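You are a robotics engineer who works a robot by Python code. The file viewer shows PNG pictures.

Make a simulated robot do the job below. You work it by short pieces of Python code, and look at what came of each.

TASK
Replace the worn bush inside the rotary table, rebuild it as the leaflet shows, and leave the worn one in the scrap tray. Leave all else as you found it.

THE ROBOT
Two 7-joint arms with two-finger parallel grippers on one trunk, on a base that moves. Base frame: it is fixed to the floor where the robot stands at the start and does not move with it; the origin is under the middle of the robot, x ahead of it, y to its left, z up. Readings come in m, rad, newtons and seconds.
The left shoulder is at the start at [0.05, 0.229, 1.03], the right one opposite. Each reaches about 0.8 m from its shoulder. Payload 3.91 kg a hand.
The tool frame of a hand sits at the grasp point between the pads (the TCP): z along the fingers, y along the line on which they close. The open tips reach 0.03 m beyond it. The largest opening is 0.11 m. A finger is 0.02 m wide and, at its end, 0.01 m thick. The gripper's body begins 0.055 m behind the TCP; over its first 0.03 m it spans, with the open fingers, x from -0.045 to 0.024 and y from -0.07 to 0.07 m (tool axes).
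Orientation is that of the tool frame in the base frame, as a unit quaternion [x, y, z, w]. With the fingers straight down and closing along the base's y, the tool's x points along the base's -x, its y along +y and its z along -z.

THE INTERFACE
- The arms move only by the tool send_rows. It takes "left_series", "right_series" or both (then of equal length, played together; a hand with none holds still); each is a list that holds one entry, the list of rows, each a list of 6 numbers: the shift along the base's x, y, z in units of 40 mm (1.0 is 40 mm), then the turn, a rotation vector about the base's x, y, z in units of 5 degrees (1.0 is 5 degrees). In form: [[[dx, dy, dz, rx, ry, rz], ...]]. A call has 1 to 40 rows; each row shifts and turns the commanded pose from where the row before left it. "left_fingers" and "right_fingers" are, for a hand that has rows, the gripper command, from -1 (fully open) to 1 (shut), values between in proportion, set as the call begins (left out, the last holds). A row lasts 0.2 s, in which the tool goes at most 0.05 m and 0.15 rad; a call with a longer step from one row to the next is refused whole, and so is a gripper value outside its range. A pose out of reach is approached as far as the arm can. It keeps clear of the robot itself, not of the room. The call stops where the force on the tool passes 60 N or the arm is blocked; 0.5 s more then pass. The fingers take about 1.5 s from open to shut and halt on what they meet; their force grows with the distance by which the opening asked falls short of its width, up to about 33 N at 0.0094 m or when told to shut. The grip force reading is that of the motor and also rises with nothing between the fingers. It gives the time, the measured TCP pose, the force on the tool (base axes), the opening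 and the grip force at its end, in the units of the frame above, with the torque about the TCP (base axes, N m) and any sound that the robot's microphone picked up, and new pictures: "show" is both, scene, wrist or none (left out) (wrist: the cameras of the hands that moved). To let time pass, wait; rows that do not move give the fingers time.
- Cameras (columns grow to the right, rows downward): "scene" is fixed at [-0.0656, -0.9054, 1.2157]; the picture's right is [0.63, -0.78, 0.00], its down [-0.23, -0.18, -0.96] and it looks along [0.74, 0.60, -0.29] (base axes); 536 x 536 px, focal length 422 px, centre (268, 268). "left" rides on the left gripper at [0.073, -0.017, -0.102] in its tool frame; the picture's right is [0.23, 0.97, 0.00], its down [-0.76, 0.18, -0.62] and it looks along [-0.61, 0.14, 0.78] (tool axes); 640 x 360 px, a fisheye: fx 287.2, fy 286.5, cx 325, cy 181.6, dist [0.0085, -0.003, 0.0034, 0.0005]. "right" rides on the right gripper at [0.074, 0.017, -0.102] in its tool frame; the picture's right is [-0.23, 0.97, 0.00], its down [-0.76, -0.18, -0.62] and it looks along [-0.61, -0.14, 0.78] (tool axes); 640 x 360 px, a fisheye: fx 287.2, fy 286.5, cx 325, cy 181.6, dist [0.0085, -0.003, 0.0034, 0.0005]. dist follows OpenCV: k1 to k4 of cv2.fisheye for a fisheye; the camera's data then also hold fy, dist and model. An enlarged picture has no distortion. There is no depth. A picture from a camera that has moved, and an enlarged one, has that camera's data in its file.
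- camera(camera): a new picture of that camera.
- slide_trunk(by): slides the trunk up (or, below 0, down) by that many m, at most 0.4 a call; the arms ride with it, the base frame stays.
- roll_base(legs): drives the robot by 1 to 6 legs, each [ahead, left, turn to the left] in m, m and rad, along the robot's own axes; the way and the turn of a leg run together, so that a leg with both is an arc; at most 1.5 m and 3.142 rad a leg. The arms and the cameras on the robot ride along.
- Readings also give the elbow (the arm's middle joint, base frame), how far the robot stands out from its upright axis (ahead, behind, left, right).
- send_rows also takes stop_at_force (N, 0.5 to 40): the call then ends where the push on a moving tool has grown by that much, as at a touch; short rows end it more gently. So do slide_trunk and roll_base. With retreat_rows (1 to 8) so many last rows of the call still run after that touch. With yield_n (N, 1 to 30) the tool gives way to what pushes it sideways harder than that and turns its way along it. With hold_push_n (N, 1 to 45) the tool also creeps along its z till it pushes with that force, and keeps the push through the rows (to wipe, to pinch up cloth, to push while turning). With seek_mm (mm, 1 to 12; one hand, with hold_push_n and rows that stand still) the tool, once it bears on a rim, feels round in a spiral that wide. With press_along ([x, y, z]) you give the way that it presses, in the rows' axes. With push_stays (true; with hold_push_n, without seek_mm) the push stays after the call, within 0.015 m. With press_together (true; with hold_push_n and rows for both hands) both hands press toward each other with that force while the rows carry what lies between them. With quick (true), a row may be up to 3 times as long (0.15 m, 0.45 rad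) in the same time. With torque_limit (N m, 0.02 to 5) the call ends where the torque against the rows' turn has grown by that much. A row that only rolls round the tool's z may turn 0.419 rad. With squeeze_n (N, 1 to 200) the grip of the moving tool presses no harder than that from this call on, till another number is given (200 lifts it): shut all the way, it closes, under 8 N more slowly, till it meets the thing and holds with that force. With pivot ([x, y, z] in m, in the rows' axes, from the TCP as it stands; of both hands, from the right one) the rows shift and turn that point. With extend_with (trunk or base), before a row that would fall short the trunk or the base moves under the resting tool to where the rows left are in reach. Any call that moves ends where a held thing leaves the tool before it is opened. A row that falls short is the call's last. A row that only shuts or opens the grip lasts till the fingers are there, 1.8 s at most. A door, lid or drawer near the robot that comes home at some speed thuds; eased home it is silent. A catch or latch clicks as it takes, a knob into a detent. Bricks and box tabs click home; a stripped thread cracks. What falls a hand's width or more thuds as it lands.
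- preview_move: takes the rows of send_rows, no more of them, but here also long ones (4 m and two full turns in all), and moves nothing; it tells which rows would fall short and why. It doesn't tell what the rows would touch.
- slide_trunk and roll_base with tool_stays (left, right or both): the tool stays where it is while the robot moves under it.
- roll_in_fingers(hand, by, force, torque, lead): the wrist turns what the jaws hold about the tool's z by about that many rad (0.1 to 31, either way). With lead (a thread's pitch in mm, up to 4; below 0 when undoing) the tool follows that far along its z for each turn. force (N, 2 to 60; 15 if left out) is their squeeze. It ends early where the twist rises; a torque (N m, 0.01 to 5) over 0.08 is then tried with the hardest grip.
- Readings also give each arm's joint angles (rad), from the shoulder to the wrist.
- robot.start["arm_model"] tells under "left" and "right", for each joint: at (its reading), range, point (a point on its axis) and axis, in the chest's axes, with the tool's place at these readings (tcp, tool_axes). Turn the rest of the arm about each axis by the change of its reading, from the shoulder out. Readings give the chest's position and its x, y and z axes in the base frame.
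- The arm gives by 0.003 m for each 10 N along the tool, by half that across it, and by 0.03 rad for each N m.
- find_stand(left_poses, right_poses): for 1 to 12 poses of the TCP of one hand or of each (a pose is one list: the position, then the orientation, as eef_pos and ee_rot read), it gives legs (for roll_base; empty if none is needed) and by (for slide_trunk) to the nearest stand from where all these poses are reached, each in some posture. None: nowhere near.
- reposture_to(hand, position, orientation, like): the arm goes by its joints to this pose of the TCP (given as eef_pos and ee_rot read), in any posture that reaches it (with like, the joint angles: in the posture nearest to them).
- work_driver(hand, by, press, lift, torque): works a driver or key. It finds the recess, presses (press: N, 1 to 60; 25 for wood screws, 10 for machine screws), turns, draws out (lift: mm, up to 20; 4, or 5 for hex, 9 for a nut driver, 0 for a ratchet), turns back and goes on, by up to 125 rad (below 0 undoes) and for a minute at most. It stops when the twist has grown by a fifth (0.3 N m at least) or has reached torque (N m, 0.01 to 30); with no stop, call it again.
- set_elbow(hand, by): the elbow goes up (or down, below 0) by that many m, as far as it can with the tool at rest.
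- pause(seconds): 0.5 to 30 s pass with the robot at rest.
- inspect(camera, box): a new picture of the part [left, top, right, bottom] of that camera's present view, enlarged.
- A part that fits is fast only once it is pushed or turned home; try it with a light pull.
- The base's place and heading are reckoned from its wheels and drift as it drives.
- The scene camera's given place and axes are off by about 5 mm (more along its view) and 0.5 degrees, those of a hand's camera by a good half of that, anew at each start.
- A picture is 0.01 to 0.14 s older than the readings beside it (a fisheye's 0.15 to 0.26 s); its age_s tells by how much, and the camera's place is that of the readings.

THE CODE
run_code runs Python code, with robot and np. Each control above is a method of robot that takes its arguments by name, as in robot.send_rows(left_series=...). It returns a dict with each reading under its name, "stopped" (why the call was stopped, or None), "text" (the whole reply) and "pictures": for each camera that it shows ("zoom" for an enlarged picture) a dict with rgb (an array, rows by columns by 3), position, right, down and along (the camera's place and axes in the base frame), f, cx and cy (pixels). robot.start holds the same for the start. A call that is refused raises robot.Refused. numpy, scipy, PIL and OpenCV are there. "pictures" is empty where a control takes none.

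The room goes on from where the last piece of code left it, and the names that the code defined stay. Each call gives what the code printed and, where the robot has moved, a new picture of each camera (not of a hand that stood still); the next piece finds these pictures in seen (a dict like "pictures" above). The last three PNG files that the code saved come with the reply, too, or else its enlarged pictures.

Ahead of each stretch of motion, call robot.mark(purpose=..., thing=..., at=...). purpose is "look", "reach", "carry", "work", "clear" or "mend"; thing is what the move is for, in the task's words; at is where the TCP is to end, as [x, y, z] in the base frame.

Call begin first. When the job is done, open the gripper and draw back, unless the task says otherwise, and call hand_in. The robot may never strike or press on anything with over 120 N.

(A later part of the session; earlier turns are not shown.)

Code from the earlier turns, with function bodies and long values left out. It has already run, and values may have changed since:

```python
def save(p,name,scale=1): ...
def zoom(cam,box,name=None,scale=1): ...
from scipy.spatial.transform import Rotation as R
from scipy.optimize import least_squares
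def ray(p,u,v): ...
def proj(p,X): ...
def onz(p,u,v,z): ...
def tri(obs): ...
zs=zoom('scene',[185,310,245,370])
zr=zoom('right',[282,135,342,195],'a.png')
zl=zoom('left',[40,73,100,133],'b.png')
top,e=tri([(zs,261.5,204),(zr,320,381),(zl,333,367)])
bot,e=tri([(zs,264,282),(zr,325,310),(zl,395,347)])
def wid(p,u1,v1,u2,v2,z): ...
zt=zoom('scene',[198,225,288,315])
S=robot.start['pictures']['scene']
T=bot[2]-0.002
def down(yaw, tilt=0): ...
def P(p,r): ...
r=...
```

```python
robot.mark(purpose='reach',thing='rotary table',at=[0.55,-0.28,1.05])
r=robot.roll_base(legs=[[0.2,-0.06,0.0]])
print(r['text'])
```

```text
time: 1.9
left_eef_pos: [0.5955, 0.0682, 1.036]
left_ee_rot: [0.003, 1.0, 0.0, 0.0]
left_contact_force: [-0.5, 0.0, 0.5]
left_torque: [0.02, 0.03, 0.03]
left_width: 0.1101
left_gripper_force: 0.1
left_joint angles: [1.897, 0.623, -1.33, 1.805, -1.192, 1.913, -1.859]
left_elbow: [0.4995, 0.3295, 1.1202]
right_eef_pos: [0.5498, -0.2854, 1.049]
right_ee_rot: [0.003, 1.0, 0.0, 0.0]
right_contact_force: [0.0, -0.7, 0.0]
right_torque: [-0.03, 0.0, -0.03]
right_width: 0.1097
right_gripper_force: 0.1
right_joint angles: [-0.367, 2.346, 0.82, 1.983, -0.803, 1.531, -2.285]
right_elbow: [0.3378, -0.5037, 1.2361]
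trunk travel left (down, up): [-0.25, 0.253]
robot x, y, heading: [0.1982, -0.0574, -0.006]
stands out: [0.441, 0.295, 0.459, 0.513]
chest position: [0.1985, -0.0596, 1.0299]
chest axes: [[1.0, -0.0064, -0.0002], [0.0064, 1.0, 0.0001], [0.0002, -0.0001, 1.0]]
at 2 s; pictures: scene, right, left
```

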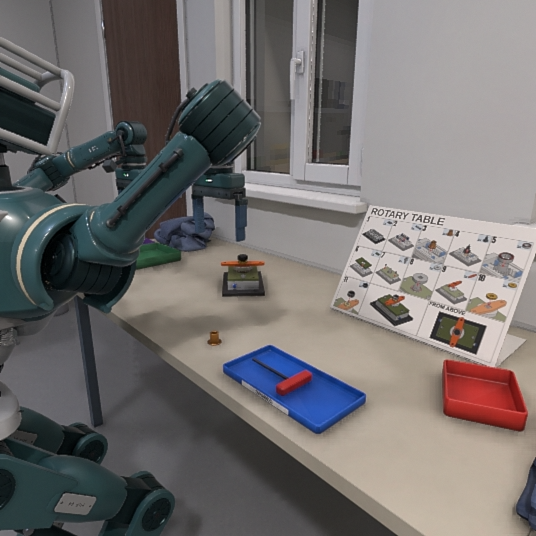

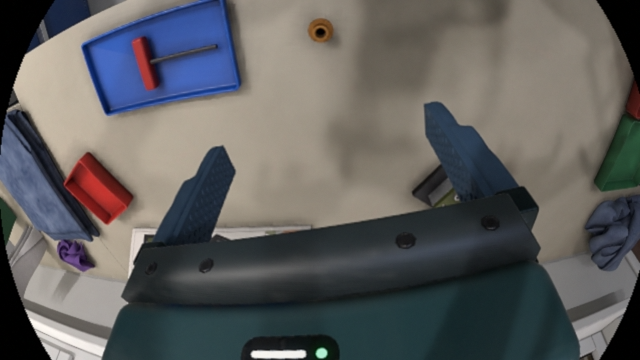

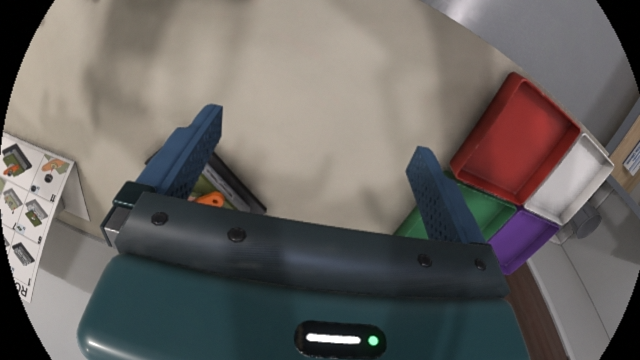

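```python
S=seen['scene']
def ony(p,u,v,y):
    o,d=ray(p,u,v); return o+d*(y-o[1])/d[1]
for n,(u,v) in dict(waist=(18,340),hip=(22,410),thighL=(60,425),kneeL=(107,445),kneeR=(174,500),kneeRtop=(145,474),thighR=(60,455),chest=(70,305)).items():
    print(n,[ony(S,u,v,y) for y in (0.05,-0.06,-0.17)])
zoom('scene',[0,290,246,536],'a.png',1.5)
zoom('right',[45,135,150,240],'b.png')
zoom('left',[380,60,630,290],'c.png',1.5)
B1=dict(seen)
zkey=zoom('right',[110,5,240,115]); zb2=zoom('right',[290,0,350,60])
```

```text
waist [array([0.2447, 0.05  , 0.791 ]), array([ 0.2089, -0.06  ,  0.8399]), array([ 0.1732, -0.17  ,  0.8888])]
hip [array([0.2256, 0.05  , 0.6218]), array([ 0.192 , -0.06  ,  0.6901]), array([ 0.1585, -0.17  ,  0.7585])]
thighL [array([0.3005, 0.05  , 0.5363]), array([ 0.2583, -0.06  ,  0.6145]), array([ 0.2162, -0.17  ,  0.6928])]
kneeL [array([0.412 , 0.05  , 0.4041]), array([ 0.357 , -0.06  ,  0.4975]), array([ 0.302, -0.17 ,  0.591])]
kneeR [array([0.6165, 0.05  , 0.0475]), array([ 0.5379, -0.06  ,  0.182 ]), array([ 0.4594, -0.17  ,  0.3165])]
kneeRtop [array([0.5187, 0.05  , 0.2272]), array([ 0.4514, -0.06  ,  0.341 ]), array([ 0.3841, -0.17  ,  0.4548])]
thighR [array([0.2885, 0.05  , 0.4544]), array([ 0.2477, -0.06  ,  0.542 ]), array([ 0.207 , -0.17  ,  0.6297])]
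chest [array([0.3681, 0.05  , 0.8347]), array([ 0.3182, -0.06  ,  0.8786]), array([ 0.2682, -0.17  ,  0.9224])]
at 2 s; pictures: a.png, b.png, c.png
```

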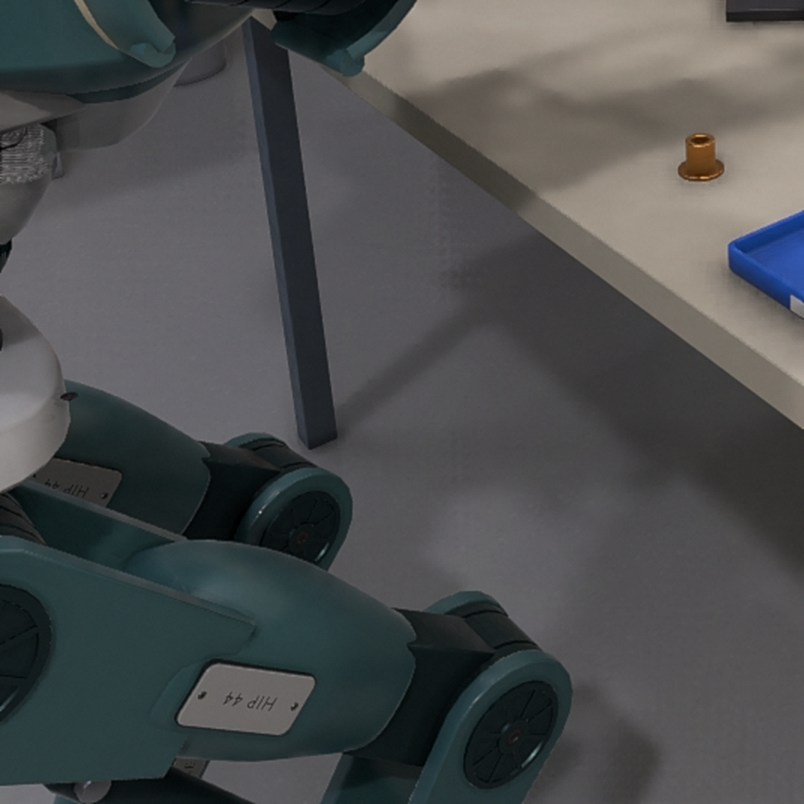

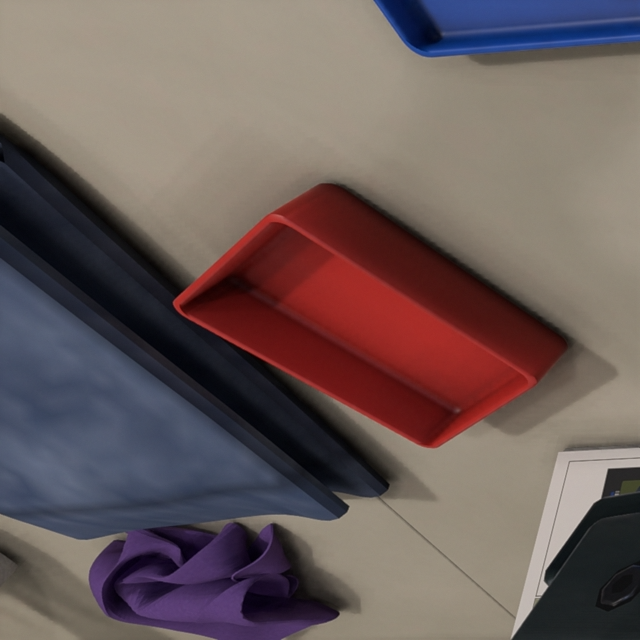

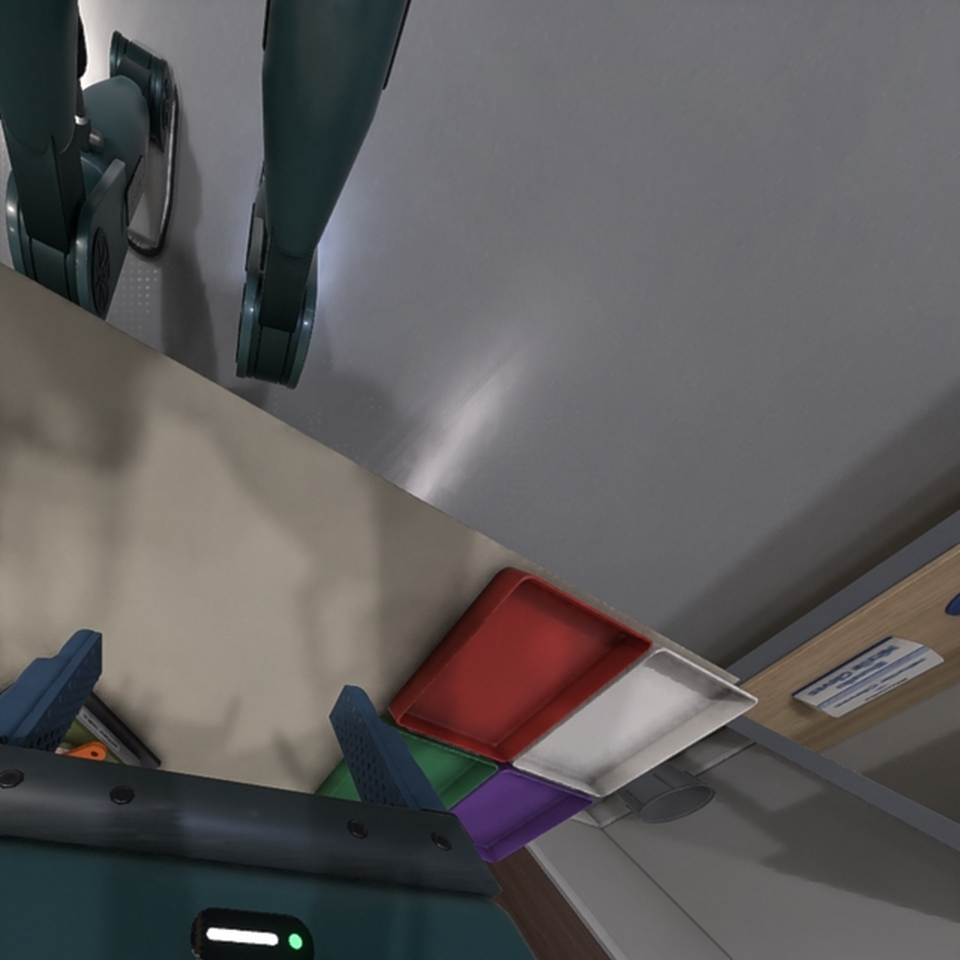

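```python
AM=robot.start['arm_model']
def fk(hand,q,full=False):
    m=AM[hand]; Rm=np.eye(3); t=np.zeros(3); pts=[]
    for i in range(7):
        a=np.array(m['axis'][i]);a=a/np.linalg.norm(a);p=np.array(m['point'][i])
        pts.append(Rm@p+t)
        Ri=R.from_rotvec(a*(q[i]-m['at'][i])).as_matrix()
        t=Rm@(p-Ri@p)+t; Rm=Rm@Ri
    pos=Rm@np.array(m['tcp'])+t; rot=Rm@np.array(m['tool_axes']).T
    return (pos,rot,pts) if full else (pos,rot)
def ik(hand,pos,rot,chest,head=0,q0=None,n=6):
    Rc=R.from_euler('z',head).as_matrix(); p=Rc.T@(np.array(pos)-chest); Rt=Rc.T@rot.as_matrix()
    rg=np.array(AM[hand]['range']); mid=rg.mean(1); half=(rg[:,1]-rg[:,0])/2; best=None
    rs=np.random.RandomState(0)
    for k in range(n):
        s=np.array(q0 if q0 is not None else AM[hand]['at']) if k==0 else mid+half*rs.uniform(-.7,.7,7)
        def f(q):
            a,b=fk(hand,q); return np.r_[(a-p)*100,R.from_matrix(b@Rt.T).as_rotvec()*20,0.3*((q-mid)/half)**5]
        o=least_squares(f,np.clip(s,rg[:,0]+1e-3,rg[:,1]-1e-3),bounds=(rg[:,0],rg[:,1]),max_nfev=60)
        err=np.linalg.norm(o.fun[:6]); marg=np.min(np.minimum(o.x-rg[:,0],rg[:,1]-o.x))
        if best is None or (err<0.1 and (best[1]>0.1 or marg>best[2])): best=(o.x,err,marg)
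    return best
print(onz(zb2,*proj(zb2,[0.527,-0.283,0.8])[0],0.8))
save(zkey,'a.png');save(zb2,'b.png')
RP=[P([0.84,-0.08,0.82],down(-48)),P([0.84,-0.08,0.93],down(42)),P([0.84,-0.08,0.82],down(42)),P([0.66,-0.8,0.83],down(-50,10)),P([0.48,-0.52,0.81],down(-100)),P([0.527,-0.283,0.815],down(0))]
print(robot.find_stand(right_poses=RP,left_poses=[P([0.885,-0.04,0.95],down(0)),P([0.80,-0.12,0.95],down(0))])['text'])
import time;t0=time.time()
for ch,hd in (([0.31,-0.10,1.15],0),([0.33,-0.10,1.2],0),([0.33,-0.08,1.18],-0.15)):
    print(ch,hd)
    for p in RP:
        q,e,m=ik('right',p[:3],R.from_quat(p[3:]),np.array(ch),hd,n=2); print('  ',p[:3],q.round(2),round(e,2),round(m,2))
print(time.time()-t0)
```

```text
[ 0.527 -0.283  0.8  ]
legs: None
by: None
[0.31, -0.1, 1.15] 0
   [0.84, -0.08, 0.82] [ 1.34  0.01 -1.68  0.97 -1.7   1.35 -1.32] 0.0 0.41
   [0.84, -0.08, 0.93] [-1.15  2.57  1.03  1.85 -1.33  0.8  -2.73] 14.07 0.0
   [0.84, -0.08, 0.82] [-1.15  2.57  0.81  1.91 -1.43  0.56 -2.7 ] 18.34 0.0
   [0.66, -0.8, 0.83] [ 1.23  0.43  1.69  1.09 -1.17 -1.32 -0.71] 0.0 0.68
   [0.48, -0.52, 0.81] [-0.87  0.61  0.68  2.35 -2.26  1.68 -1.36] 0.01 0.16
   [0.527, -0.283, 0.815] [-1.15  2.57  0.4   2.51 -2.19  0.71 -1.16] 2.13 0.0
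[0.33, -0.1, 1.2] 0
   [0.84, -0.08, 0.82] [ 1.23  0.02 -1.68  0.98 -1.8   1.3  -1.29] 0.0 0.42
   [0.84, -0.08, 0.93] [-1.15  2.57  0.93  1.91 -1.39  0.69 -2.68] 15.01 0.0
   [0.84, -0.08, 0.82] [-1.15  2.57  0.72  1.96 -1.5   0.48 -2.64] 20.28 0.0
   [0.66, -0.8, 0.83] [ 0.79  0.45  1.37  1.06 -0.6  -1.49 -0.53] 0.01 0.52
   [0.48, -0.52, 0.81] [ 0.51  1.81 -1.61  2.27 -2.29  0.65 -0.57] 0.0 0.24
   [0.527, -0.283, 0.815] [-1.15  2.57  0.22  2.5  -2.43  0.56 -1.04] 5.93 0.0
[0.33, -0.08, 1.18] -0.15
   [0.84, -0.08, 0.82] [ 1.25 -0.15 -1.65  0.84 -1.79  1.34 -1.42] 0.0 0.25
   [0.84, -0.08, 0.93] [ 0.93 -0.35 -0.59  1.03 -2.83  1.96  3.  ] 0.03 0.0
   [0.84, -0.08, 0.82] [ 0.85 -0.31 -0.73  0.84 -2.78  1.67  3.  ] 0.03 0.0
   [0.66, -0.8, 0.83] [ 0.56  1.08 -0.41  0.87  1.07 -1.29  0.29] 0.0 0.72
   [0.48, -0.52, 0.81] [ 0.19  1.76 -1.08  2.23 -2.05  0.78 -0.8 ] 0.0 0.28
   [0.527, -0.283, 0.815] [-0.42 -0.2  -0.17  2.42 -0.28 -2.01 -0.2 ] 0.02 0.0
5.407684087753296
at 2 s; pictures: scene, a.png, b.png
```

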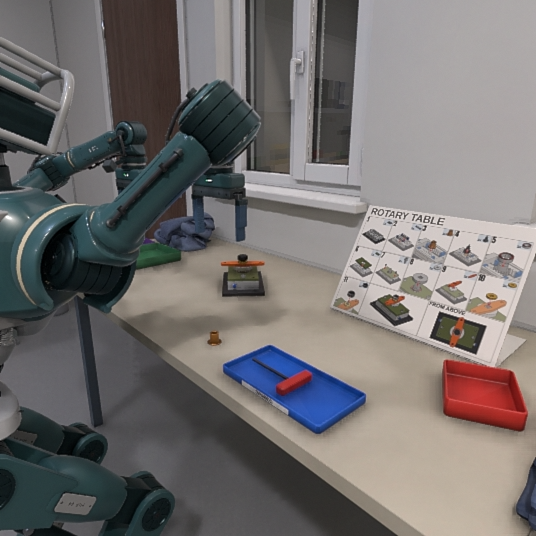

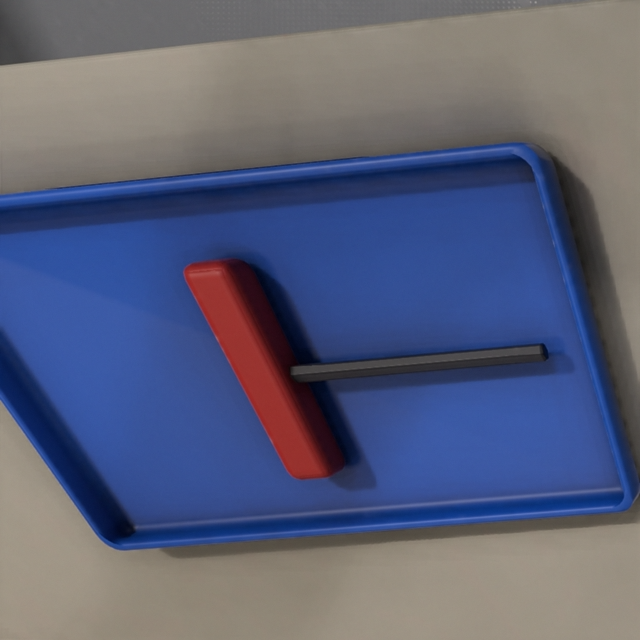

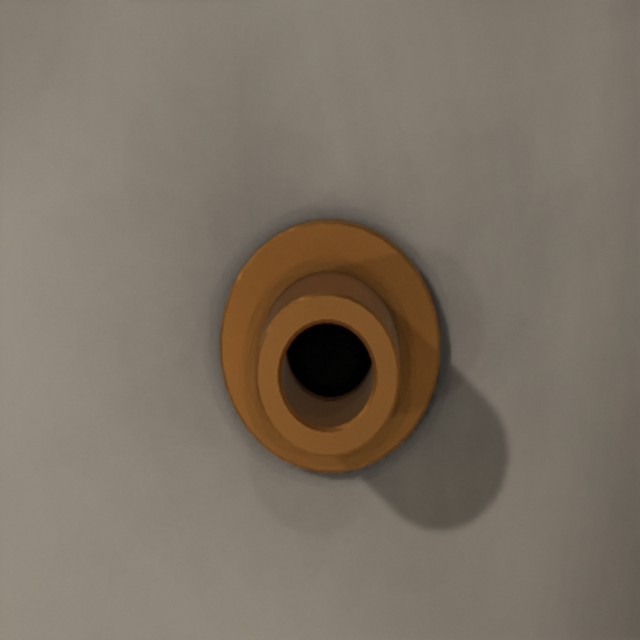

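```python
RP=[P([0.84,-0.08,0.82],down(-48)),P([0.84,-0.08,0.93],down(-138)),P([0.84,-0.08,0.83],down(-138)),P([0.64,-0.8,0.83],down(-60,20)),P([0.48,-0.52,0.81],down(-100)),P([0.527,-0.283,0.815],down(-60))]
LP=[P([0.885,-0.04,0.95],down(40)),P([0.80,-0.12,0.95],down(40))]
print(robot.find_stand(right_poses=RP,left_poses=LP)['text'])
print(robot.find_stand(right_poses=RP[:5],left_poses=LP)['text'])
qn=[1.2,0.5,-1.5,1.5,-1.5,1.4,-1.0]
for ch,hd in (([0.31,-0.10,1.13],0),([0.32,-0.02,1.13],-0.2),([0.33,-0.06,1.13],-0.16),([0.33,-0.06,1.2],-0.16)):
    print(ch,hd)
    for p in RP:
        q,e,m=ik('right',p[:3],R.from_quat(p[3:]),np.array(ch),hd,q0=qn,n=1); print('  ',p[:3],q.round(2),round(e,2),round(m,2),(fk('right',q,True)[2][3]+ch).round(2))
    for p in LP:
        q,e,m=ik('left',p[:3],R.from_quat(p[3:]),np.array(ch),hd,n=1); print('  L',p[:3],q.round(2),round(e,2),round(m,2))
```

```text
legs: None
by: None
legs: None
by: None
[0.31, -0.1, 1.13] 0
   [0.84, -0.08, 0.82] [ 1.39  0.02 -1.69  1.   -1.66  1.37 -1.3 ] 0.0 0.43 [ 0.66 -0.32  1.07]
   [0.84, -0.08, 0.93] [ 1.66  0.05 -1.76  1.1  -1.41  1.45  0.3 ] 0.0 0.45 [ 0.67 -0.33  1.15]
   [0.84, -0.08, 0.83] [ 1.41  0.03 -1.7   1.02 -1.64  1.38  0.27] 0.0 0.43 [ 0.67 -0.32  1.08]
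   [0.64, -0.8, 0.83] [ 0.34  1.68 -0.9   1.37 -1.64  0.81 -2.24] 0.0 0.76 [ 0.37 -0.64  1.15]
   [0.48, -0.52, 0.81] [ 0.5   1.99 -1.39  2.39 -1.98  0.74 -0.77] 0.01 0.12 [ 0.31 -0.62  1.23]
   [0.527, -0.283, 0.815] [ 1.24  0.97 -1.88  2.51 -2.13  1.41 -0.47] 1.03 0.0 [ 0.54 -0.57  1.06]
  L [0.885, -0.04, 0.95] [ 1.7   0.18 -1.79  1.02 -1.36  1.47 -1.62] 0.0 0.53
  L [0.8, -0.12, 0.95] [ 1.74  0.12 -1.78  1.32 -1.36  1.43 -1.27] 0.0 0.52
[0.32, -0.02, 1.13] -0.2
   [0.84, -0.08, 0.82] [ 1.38 -0.04 -1.68  0.97 -1.67  1.38 -1.47] 0.0 0.36 [ 0.67 -0.22  1.07]
   [0.84, -0.08, 0.93] [ 1.65 -0.01 -1.75  1.07 -1.41  1.45  0.13] 0.0 0.39 [ 0.68 -0.23  1.15]
   [0.84, -0.08, 0.83] [ 1.4  -0.03 -1.69  0.99 -1.65  1.39  0.1 ] 0.0 0.37 [ 0.67 -0.22  1.08]
   [0.64, -0.8, 0.83] [ 1.22  1.21 -1.5   0.79 -1.64  0.98 -2.66] 0.01 0.34 [ 0.49 -0.53  1.09]
   [0.48, -0.52, 0.81] [ 0.32  1.84 -1.    2.11 -1.7   0.87 -1.18] 0.0 0.4 [ 0.36 -0.55  1.2 ]
   [0.527, -0.283, 0.815] [ 1.13  1.14 -1.69  2.46 -2.09  1.4  -0.91] 0.01 0.05 [ 0.5  -0.52  1.07]
  L [0.885, -0.04, 0.95] [ 1.72  0.31 -1.8   1.2  -1.37  1.46 -1.38] 0.0 0.55
  L [0.8, -0.12, 0.95] [ 1.75  0.17 -1.79  1.37 -1.36  1.42 -1.08] 0.0 0.57
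[0.33, -0.06, 1.13] -0.16
   [0.84, -0.08, 0.82] [ 1.38 -0.06 -1.68  1.   -1.68  1.38 -1.38] 0.0 0.34 [ 0.68 -0.25  1.07]
   [0.84, -0.08, 0.93] [ 1.65 -0.04 -1.74  1.1  -1.42  1.45  0.22] 0.0 0.36 [ 0.69 -0.26  1.15]
   [0.84, -0.08, 0.83] [ 1.4  -0.06 -1.69  1.02 -1.66  1.39  0.2 ] 0.0 0.34 [ 0.68 -0.25  1.08]
   [0.64, -0.8, 0.83] [ 1.12  1.41 -1.45  1.14 -1.74  0.97 -2.43] 0.0 0.57 [ 0.44 -0.59  1.1 ]
   [0.48, -0.52, 0.81] [ 0.31  1.9  -1.08  2.27 -1.82  0.8  -0.99] 0.0 0.25 [ 0.36 -0.59  1.21]
   [0.527, -0.283, 0.815] [ 1.19  1.02 -1.8   2.51 -2.14  1.43 -0.69] 0.31 0.0 [ 0.54 -0.54  1.06]
  L [0.885, -0.04, 0.95] [ 1.73  0.39 -1.8   1.3  -1.38  1.45 -1.39] 0.0 0.56
  L [0.8, -0.12, 0.95] [ 1.76  0.25 -1.79  1.5  -1.37  1.41 -1.07] 0.0 0.59
[0.33, -0.06, 1.2] -0.16
   [0.84, -0.08, 0.82] [ 1.21 -0.12 -1.65  0.84 -1.82  1.31 -1.46] 0.0 0.28 [ 0.67 -0.23  1.09]
   [0.84, -0.08, 0.93] [ 1.48 -0.05 -1.71  1.06 -1.59  1.41  0.22] 0.0 0.35 [ 0.69 -0.25  1.17]
   [0.84, -0.08, 0.83] [ 1.23 -0.11 -1.65  0.87 -1.8   1.32  0.13] 0.0 0.29 [ 0.67 -0.24  1.1 ]
   [0.64, -0.8, 0.83] [ 0.98  1.29 -1.47  0.99 -1.68  0.81 -2.45] 0.0 0.55 [ 0.47 -0.58  1.14]
   [0.48, -0.52, 0.81] [ 0.07  1.72 -0.99  2.13 -2.02  0.73 -0.88] 0.0 0.39 [ 0.39 -0.6   1.23]
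   [0.527, -0.283, 0.815] [ 0.91  0.99 -1.75  2.36 -2.36  1.36 -0.75] 0.01 0.15 [ 0.53 -0.54  1.08]
  L [0.885, -0.04, 0.95] [ 1.55  0.38 -1.74  1.28 -1.54  1.4  -1.39] 0.0 0.61
  L [0.8, -0.12, 0.95] [ 1.57  0.25 -1.76  1.48 -1.55  1.38 -1.06] 0.0 0.63
at 2 s; pictures: scene
```

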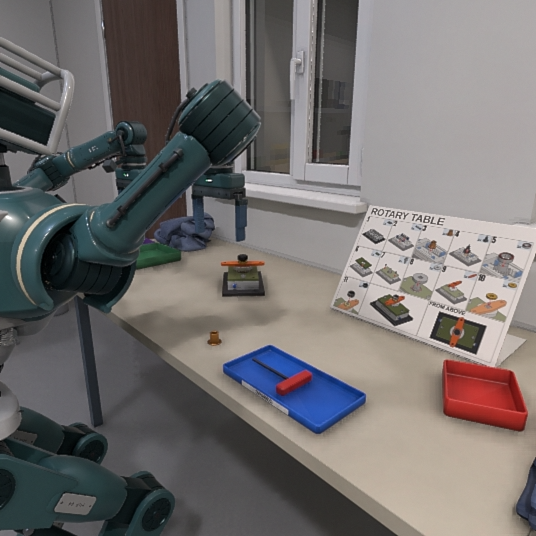

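```python
for i,p in enumerate(RP):
    print(i,robot.find_stand(right_poses=[p])['text'].replace('\n',' '), '| with 0:',robot.find_stand(right_poses=[RP[0],p])['text'].replace('\n',' '))
print(robot.find_stand(left_poses=LP)['text'])
print(robot.find_stand(right_poses=RP[:3],left_poses=LP)['text'])
```

```text
0 legs: [[0.075, 0.075, 0.0], [0.0, 0.0, 0.262]] by: 0.0 | with 0: legs: [[0.075, 0.075, 0.0], [0.0, 0.0, 0.262]] by: 0.0
1 legs: [[0.075, 0.075, 0.0], [0.0, 0.0, 0.262]] by: 0.0 | with 0: legs: [[0.075, 0.075, 0.0], [0.0, 0.0, 0.262]] by: 0.0
2 legs: [[0.075, 0.075, 0.0], [0.0, 0.0, 0.262]] by: 0.0 | with 0: legs: [[0.075, 0.075, 0.0], [0.0, 0.0, 0.262]] by: 0.0
3 legs: [[0.075, -0.075, 0.0]] by: 0.0 | with 0: legs: [[0.075, 0.0, 0.0], [0.0, 0.0, 0.262]] by: 0.0
4 legs: [] by: 0.0 | with 0: legs: [[0.075, 0.075, 0.0], [0.0, 0.0, 0.262]] by: 0.0
5 legs: [] by: 0.0 | with 0: legs: [[0.15, 0.225, 0.0]] by: 0.0
legs: [[0.075, 0.0, 0.0], [0.0, 0.0, -0.524]]
by: 0.0
legs: None
by: None
at 2 s; pictures: scene
```

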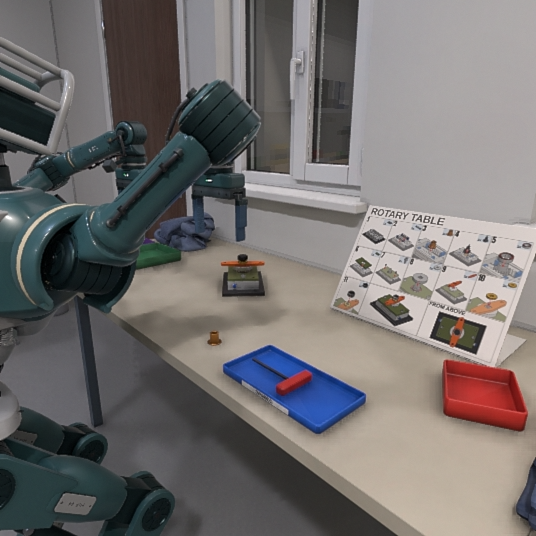

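```python
zl1=zoom('left',[170,135,280,245],'a.png')
zr1=zoom('right',[395,140,485,230],'b.png')
```

```text
at 2 s; pictures: a.png, b.png
```

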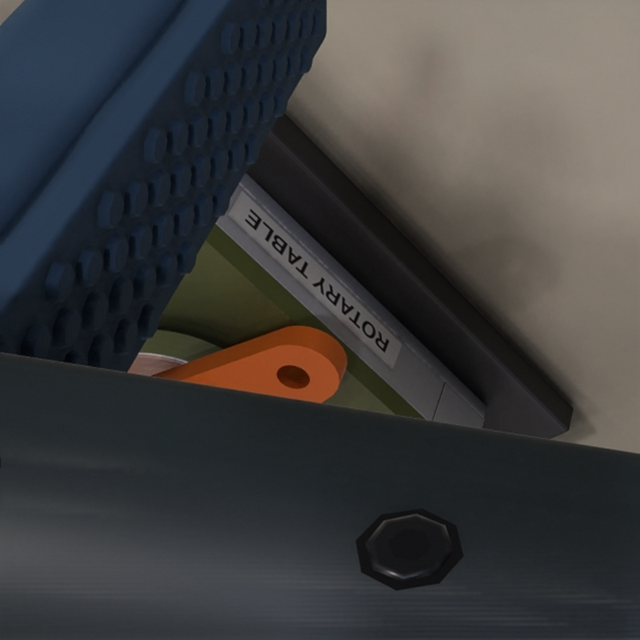

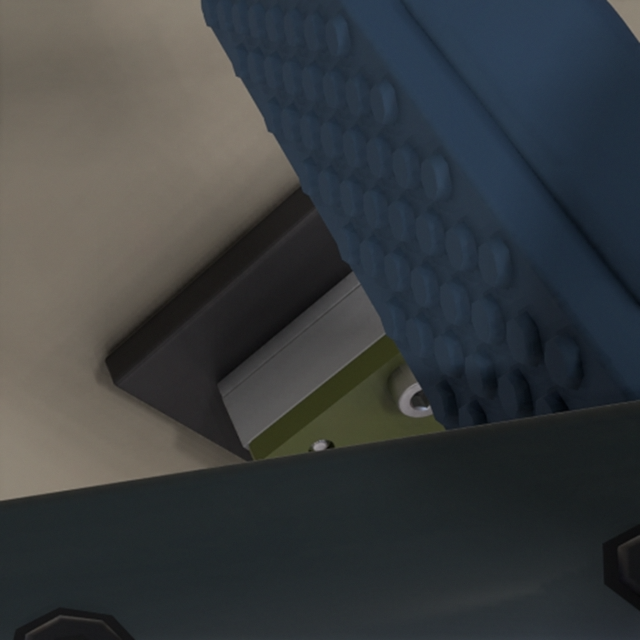

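```python
print('hole',tri([(zt,160,224),(zl1,293,376)]))
print('screw',tri([(zt,269.5,299),(zr1,421,400)]))
print('corner top',tri([(zt,398,403),(zr1,117,385)]))
print('corner bot',tri([(zt,398,421),(zr1,107,358)]), onz(zr1,107,358,0.78))
print('far-left bot',onz(zl1,573,406,0.78))
print('bush',tri([(zb2,328,375),(zr,320,381)]),tri([(zb2,330,346),(zr,325,310)]))
print('bush',tri([(zb2,328,375),(zl,333,367)]),tri([(zb2,330,346),(zl,395,347)]))
for n,(u,v) in dict(h1=(203,268),h2=(305,473),tip=(545,351),root=(296,373)).items(): print(n,onz(zkey,u,v,0.803 if n[0]=='h' else 0.793))
```

```text
hole (array([ 0.8071, -0.0386,  0.8577]), [0.0021, 0.0021])
screw (array([ 0.7925, -0.1286,  0.8401]), [0.0038, 0.0038])
corner top (array([ 0.8123, -0.1924,  0.7959]), [0.0038, 0.0038])
corner bot (array([ 0.8106, -0.1931,  0.7869]), [0.0032, 0.0032]) [ 0.8209 -0.1931  0.78  ]
far-left bot [0.8824 0.03   0.78  ]
bush (array([ 0.527 , -0.2845,  0.8019]), [0.0002, 0.0002]) (array([ 0.5269, -0.2844,  0.7796]), [0.0003, 0.0003])
bush (array([ 0.528 , -0.2842,  0.8022]), [0.0012, 0.0012]) (array([ 0.5278, -0.2841,  0.7815]), [0.0014, 0.0014])
h1 [ 0.4507 -0.5205  0.803 ]
h2 [ 0.5232 -0.5337  0.803 ]
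tip [ 0.5057 -0.4159  0.793 ]
root [ 0.4894 -0.5181  0.793 ]
at 2 s; pictures: none, as the robot has not moved
```

```python
robot.mark(purpose='reach',thing='rotary table',at=[0.73,0.03,1.14])
r=robot.slide_trunk(by=0.10)
print(r['stopped'],r['chest position'])
r=robot.roll_base(legs=[[0.118,0.036,-0.154]])
print(r['text'])
```

```text
None [0.1986, -0.0604, 1.1294]
time: 5.2
left_eef_pos: [0.7296, 0.0338, 1.1362]
left_ee_rot: [0.078, 0.997, -0.001, 0.001]
left_contact_force: [0.1, -0.4, -0.3]
left_torque: [0.04, -0.03, 0.01]
left_width: 0.1101
left_gripper_force: 0.1
left_joint angles: [1.899, 0.623, -1.33, 1.803, -1.192, 1.913, -1.861]
left_elbow: [0.6702, 0.3106, 1.217]
right_eef_pos: [0.6319, -0.308, 1.1503]
right_ee_rot: [0.078, 0.997, 0.0, 0.0]
right_contact_force: [1.0, -0.2, -0.9]
right_torque: [0.0, 0.0, -0.03]
right_width: 0.1097
right_gripper_force: 0.0
right_joint angles: [-0.367, 2.346, 0.82, 1.981, -0.801, 1.534, -2.285]
right_elbow: [0.3917, -0.4899, 1.3357]
trunk travel left (down, up): [-0.349, 0.154]
robot x, y, heading: [0.3123, -0.0328, -0.157]
stands out: [0.441, 0.295, 0.459, 0.513]
chest position: [0.3187, -0.0321, 1.1289]
chest axes: [[0.9878, -0.1559, -0.0004], [0.1559, 0.9878, -0.0001], [0.0005, 0.0001, 1.0]]
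at 5 s; pictures: scene, right, left
```

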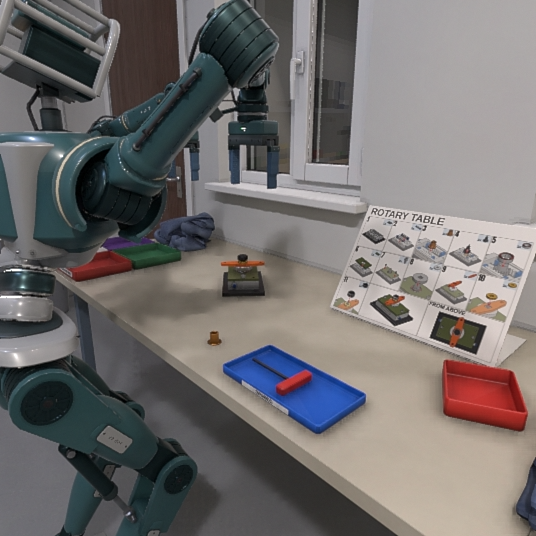

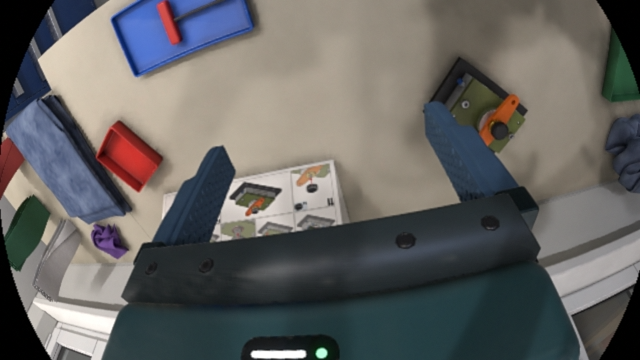

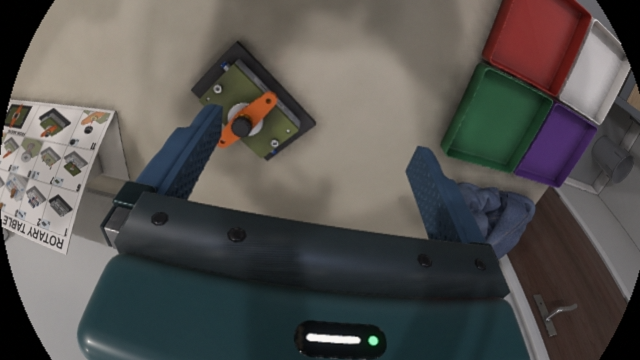

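```python
ST=r
zl2=zoom('left',[190,40,320,170],'a.png',2)
zr2=zoom('right',[420,50,535,165],'b.png',2)
zoom('left',[430,40,610,220],'c.png',1.5)
```

```text
at 5 s; pictures: a.png, b.png, c.png
```

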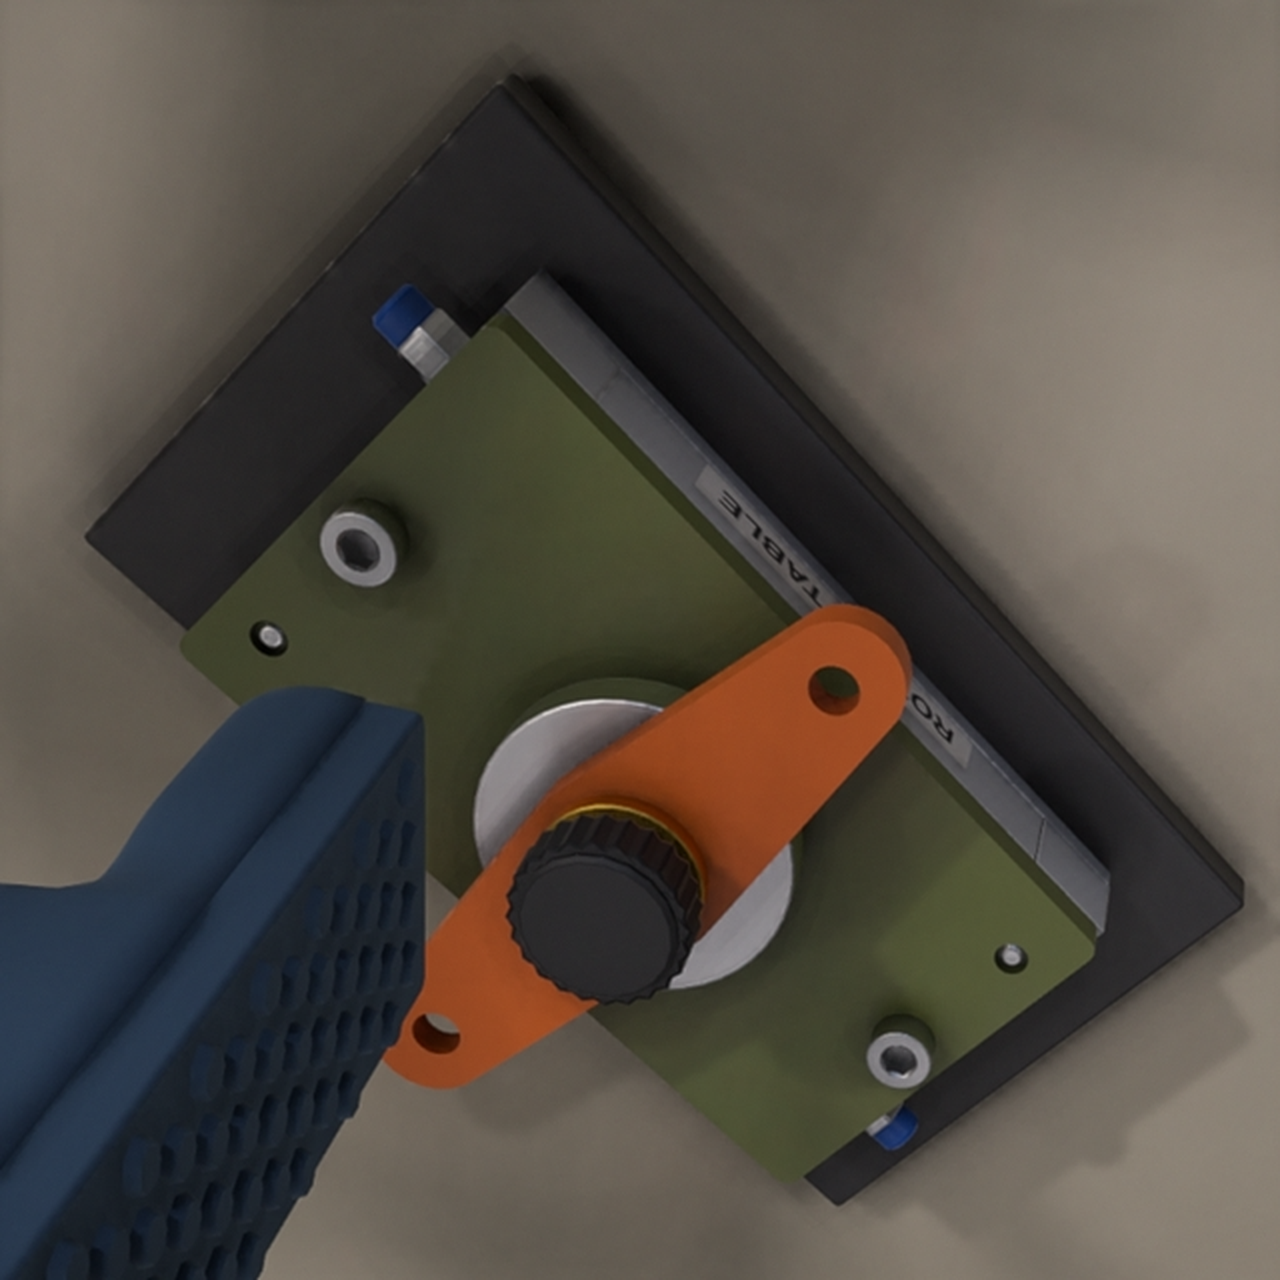

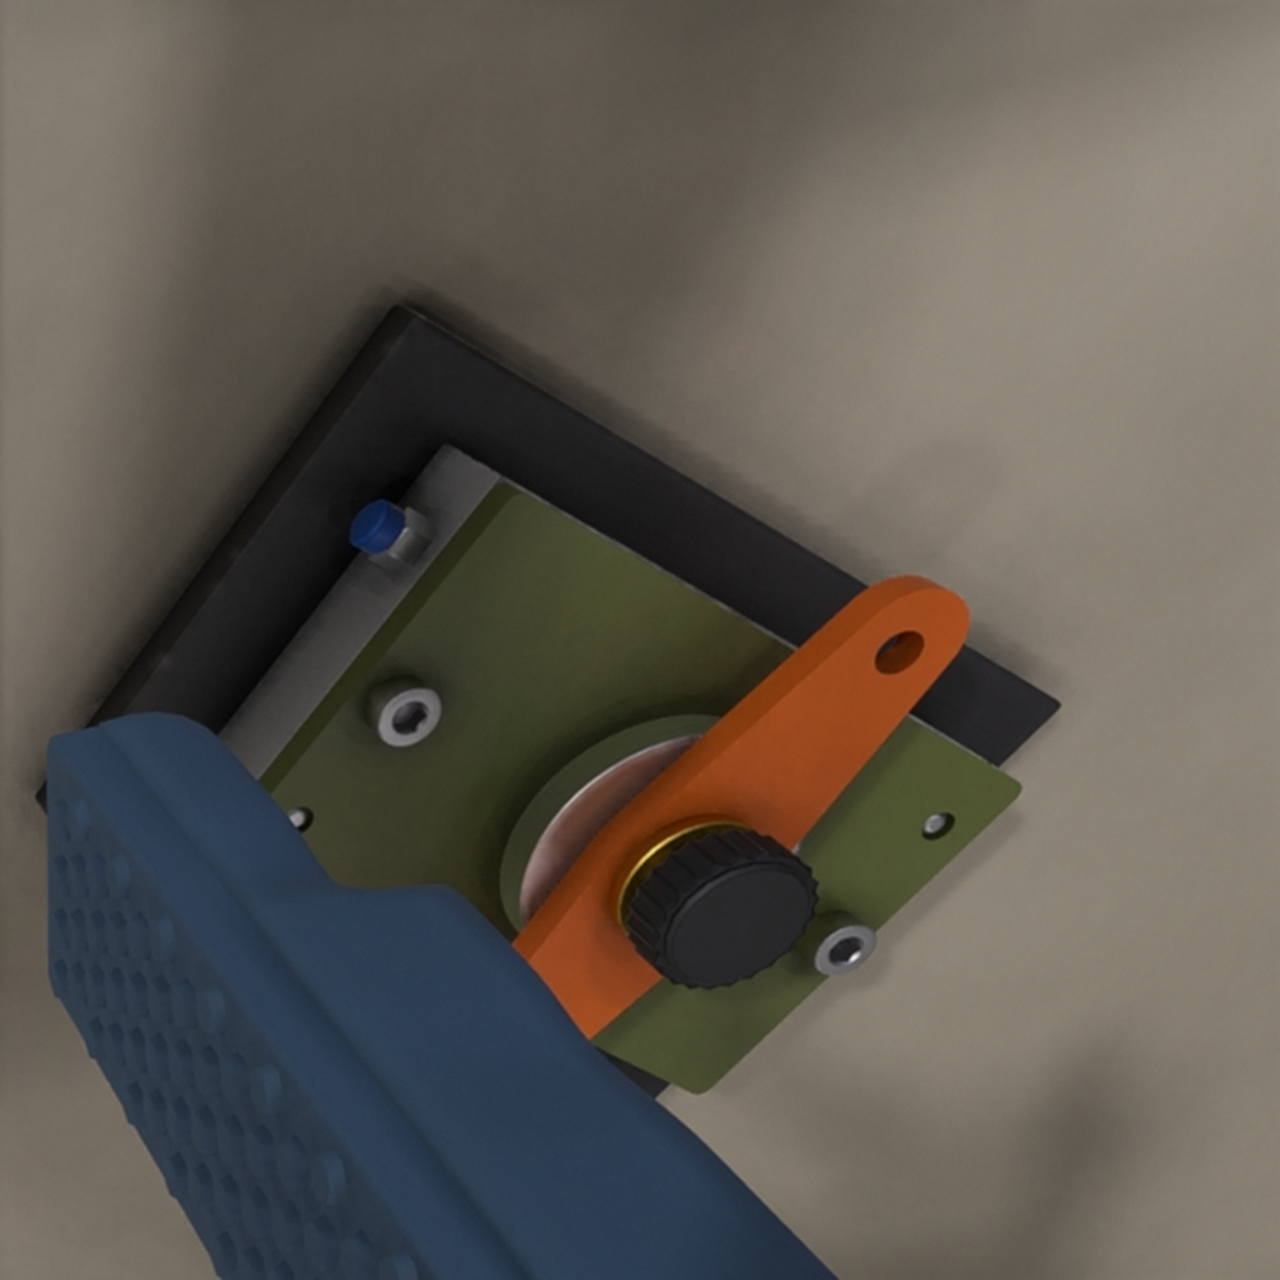

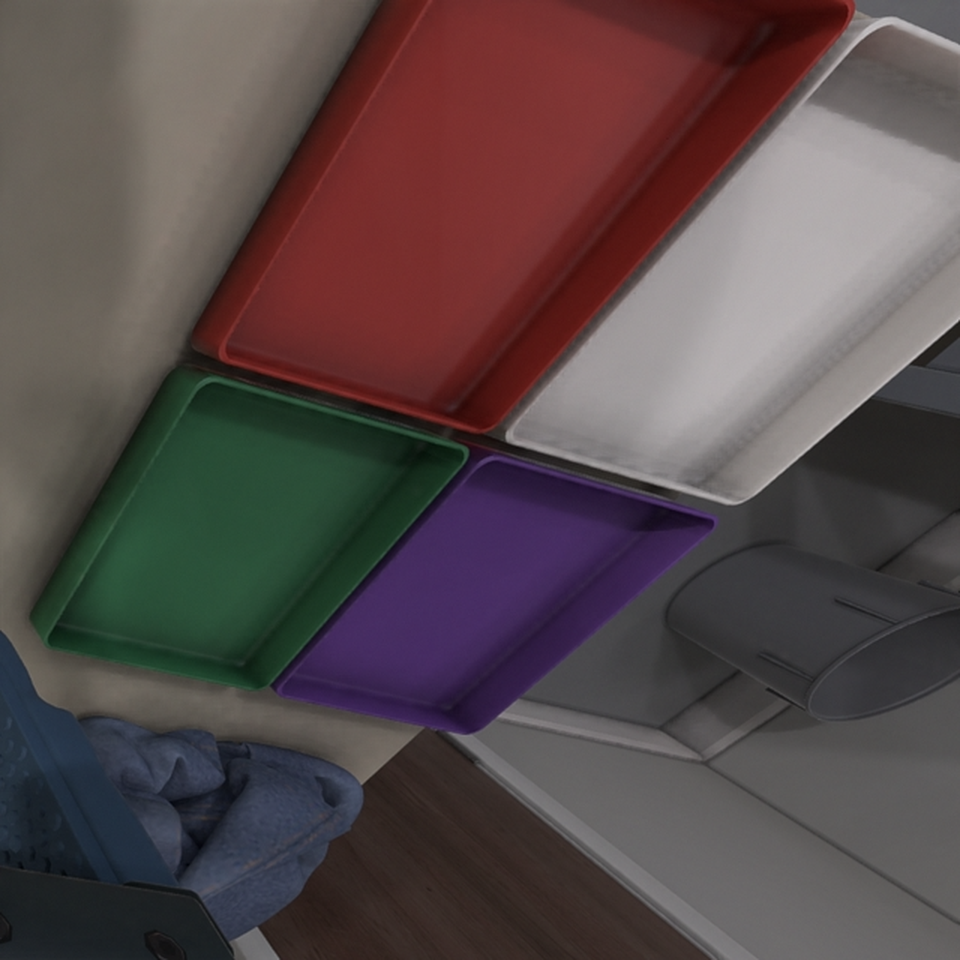

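```python
OBS=[]   # (cam, pic, name, u, v)
PICS=[]
def add(cam,pic,pts,s=1):
    meta={k:v for k,v in pic.items() if k!='rgb'}; meta['cam']=cam
    PICS.append(meta)
    for n,(u,v) in pts.items(): OBS.append((len(PICS)-1,n,u/s,v/s))
CAL={c:np.zeros(6) for c in('left','right','scene')}
def corr(pic,d):
    M=np.c_[pic['right'],pic['down'],pic['along']]
    U,_,Vt=np.linalg.svd(M); M=U@Vt
    M2=M@R.from_rotvec(d[3:]).as_matrix()
    q=dict(pic); q['position']=np.array(pic['position'])+M@d[:3]; q['right'],q['down'],q['along']=M2.T
    return q
def C(cam,pic): return corr(pic,CAL[cam])
PTS={}
def ba(extra=None,verbose=True):
    names=sorted({o[1] for o in OBS if sum(1 for k in OBS if k[1]==o[1])>1})
    obs=[o for o in OBS if o[1] in names]
    X0=[tri([(PICS[i],u,v) for i,n,u,v in obs if n==m])[0] for m in names]
    cams=['left','right','scene']; npic=len(PICS)
    x0=np.r_[np.concatenate([CAL[c] for c in cams]),np.zeros(6*npic),np.ravel(X0)]
    by={}
    for i,n,u,v in obs: by.setdefault(i,[]).append((names.index(n),u,v))
    def f(x):
        res=[]; X=x[18+6*npic:].reshape(-1,3)
        for i,L in by.items():
            c=cams.index(PICS[i]['cam']); p=corr(PICS[i],x[6*c:6*c+6]+x[18+6*i:24+6*i]); L=np.array(L)
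            res.append(((proj(p,X[L[:,0].astype(int)])-L[:,1:])/1.0).ravel())
        for c in range(3):
            s=(0.003,0.005) if c<2 else (0.008,0.01)
            res.append(np.r_[x[6*c:6*c+3]/s[0],x[6*c+3:6*c+6]/s[1]])
        for i in range(npic):
            s=(0.0003,0.001) if PICS[i]['cam']!='scene' else (1e-5,1e-5)
            res.append(np.r_[x[18+6*i:21+6*i]/s[0],x[21+6*i:24+6*i]/s[1]])
        if extra: res.append(extra({n:X[k] for k,n in enumerate(names)},{c:x[6*k:6*k+6] for k,c in enumerate(cams)}))
        return np.concatenate(res)
    o=least_squares(f,x0,x_scale=0.001)
    cov=np.linalg.inv(o.jac.T@o.jac); sd=np.sqrt(np.diag(cov))
    for k,c in enumerate(cams):
        CAL[c]=o.x[6*k:6*k+6]
        if verbose: print(c,(CAL[c][:3]*1000).round(1),np.degrees(CAL[c][3:]).round(2),'sd',(sd[6*k:6*k+3]*1000).round(1))
    X=o.x[18+6*npic:].reshape(-1,3); SD=sd[18+6*npic:].reshape(-1,3)
    for k,n in enumerate(names):
        PTS[n]=X[k]
        if verbose: print(n,X[k],(SD[k]*1000).round(1))
    rr=o.fun[:2*len(obs)]; print('rms px',rr.std().round(2),'max',abs(rr).max().round(1),'pic dev',(abs(o.x[18:18+6*npic].reshape(-1,6)).max(0)*1000).round(2))
add('left',zl2,dict(sN=(358,549),sF=(899,1059),hN=(268,638),hF=(1011,958),aL=(834,691),aR=(436,1033),knob=(599,928),pNL=(503,82),pNR=(86,538),pFL=(1243,906),pFR=(838,1205)),2)
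add('right',zr2,dict(sN=(409,716),sF=(846,950),hF=(937,826),aL=(899,652),knob=(740,922),pNL=(417,316),pFL=(1060,706)),2)
add('scene',zt,dict(sN=(269.5,299),aL=(160,224),aR=(371,221),knob=(266,180),hN=(330,312),pNL=(143,407),pNR=(398,403),pFL=(153,280),pFR=(374,277)))
def level(X,cal):
    r=[]
    for a,b in (('sN','sF'),('hN','hF'),('aL','aR'),('pNL','pNR'),('pNL','pFL'),('pNL','pFR')):
        if a in X and b in X: r.append((X[a][2]-X[b][2])/0.0003)
    return np.array(r)
ba(level)
fl=zoom('left',[150,70,270,190],'a.png');fl2=zoom('left',[380,110,500,230],'b.png')
```

```text
left [ 1.1 -1.4 -0.8] [-0.02  0.18  0.16] sd [2.6 2.4 2.3]
right [-0.3  1.3  1.1] [ 0.11 -0.22 -0.1 ] sd [2.4 2.3 2.3]
scene [ 1.5 -2.2  0.7] [-0.21  0.38 -0.49] sd [4.8 4.6 7. ]
aL [ 0.8183 -0.0397  0.85  ] [3.3 2.8 3.8]
aR [ 0.8918 -0.1187  0.85  ] [3.7 2.7 3.8]
hF [ 0.8828 -0.0125  0.8232] [3.8 3.  4. ]
hN [ 0.8272 -0.1462  0.8232] [3.4 2.6 4. ]
knob [ 0.855  -0.0789  0.8722] [3.4 2.6 3.7]
pFL [0.8863 0.0334 0.7877] [3.9 3.3 4.3]
pFR [ 0.9699 -0.0566  0.7877] [4.4 3.  4.2]
pNL [ 0.7404 -0.1017  0.7877] [3.  2.6 4.2]
pNR [ 0.8245 -0.1919  0.7876] [3.4 2.6 4.2]
sF [ 0.9034 -0.0342  0.8306] [3.9 2.9 4. ]
sN [ 0.8068 -0.1244  0.8305] [3.2 2.6 4. ]
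rms px 0.32 max 0.8 pic dev [0.01 0.01 0.01 0.08 0.15 0.11]
at 5 s; pictures: a.png, b.png
```

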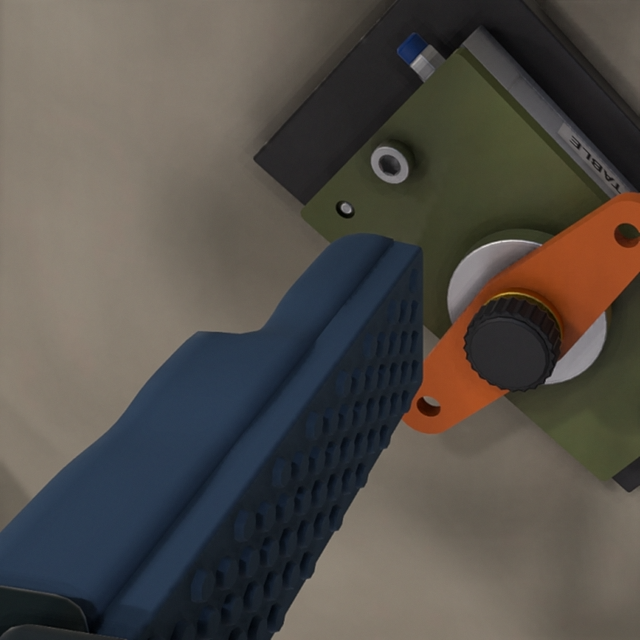

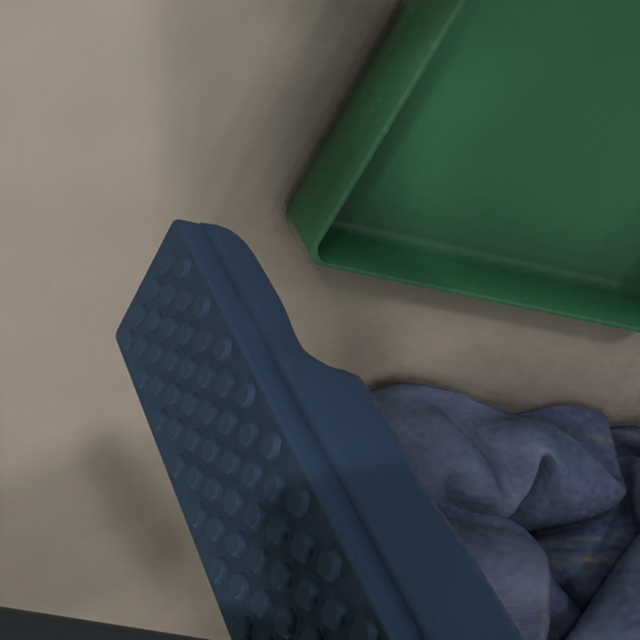

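```python
def pose(hand,r=None):
    r=r or ST; return np.array(r[hand+'_eef_pos']),R.from_quat(r[hand+'_ee_rot'])
p,Rr=pose('left')
for pic,sy in ((fl,-1),(fl2,1)):
    print(proj(pic,p+Rr.apply([[0.01,sy*0.055,0.03],[-0.01,sy*0.055,0.03]])))
fr=zoom('right',[150,110,270,230],'a.png');fr2=zoom('right',[385,70,505,190],'b.png')
p,Rr=pose('right')
for pic,sy in ((fr,-1),(fr2,1)):
    print(proj(pic,p+Rr.apply([[0.01,sy*0.0549,0.03],[-0.01,sy*0.0549,0.03]])))
CH=np.array(ST['chest position']);HD=-0.1566
def rows_to(hand,pos,rot,frm=None,step=0.03,rstep=0.12,n=None):
    p0,r0=frm or pose(hand)
    dp=np.array(pos)-p0; dr=(rot*r0.inv()).as_rotvec()
    n=n or max(1,int(np.ceil(max(np.linalg.norm(dp)/step,np.linalg.norm(dr)/rstep))))
    return [list(map(float,np.r_[dp/n/0.04,np.degrees(dr)/n/5]))]*n
print(robot.preview_move(right_series=[rows_to('right',[0.855,-0.079,0.97],down(-47))])['text'])
for pp,rr in (([0.855,-0.079,0.97],down(-47)),([0.855,-0.079,0.82],down(-47)),([0.855,-0.079,0.845],down(-137)),([0.535,-0.28,0.815],down(-47)),([0.65,-0.79,0.83],down(-60,25))):
    q,e,m=ik('right',pp,rr,CH,HD,q0=qn,n=1); print(pp,q.round(2),round(e,2),round(m,2))
```

```text
[[428.9413 219.8239]
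 [428.6326 367.7718]]
[[205.7454 199.0948]
 [139.3572 325.7013]]
[[420.0223 220.9198]
 [487.8828 346.4261]]
[[176.1441 245.7459]
 [177.091  389.9719]]
right hand would fall short: row 6, 7, 8, 9, 10, 11, 12, 13 (row 6: joint 1, 2 at its end (1 is at the shoulder); short by 0.013 m and 0.017 rad; another posture of the arm reaches the last pose; with extend_with the robot looks for a place from which the rows are in reach)
[0.855, -0.079, 0.97] [ 1.74 -0.02 -1.77  0.99 -1.32  1.5  -1.49] 0.0 0.38
[0.855, -0.079, 0.82] [ 1.38 -0.05 -1.67  0.89 -1.66  1.38 -1.52] 0.0 0.35
[0.855, -0.079, 0.845] [ 1.44 -0.04 -1.69  0.93 -1.61  1.4   0.07] 0.0 0.36
[0.535, -0.28, 0.815] [ 1.14  1.12 -1.7   2.47 -2.1   1.41 -1.07] 0.01 0.04
[0.65, -0.79, 0.83] [ 1.18  1.35 -1.51  1.06 -1.78  0.89 -2.42] 0.0 0.58
at 5 s; pictures: scene, a.png, b.png
```

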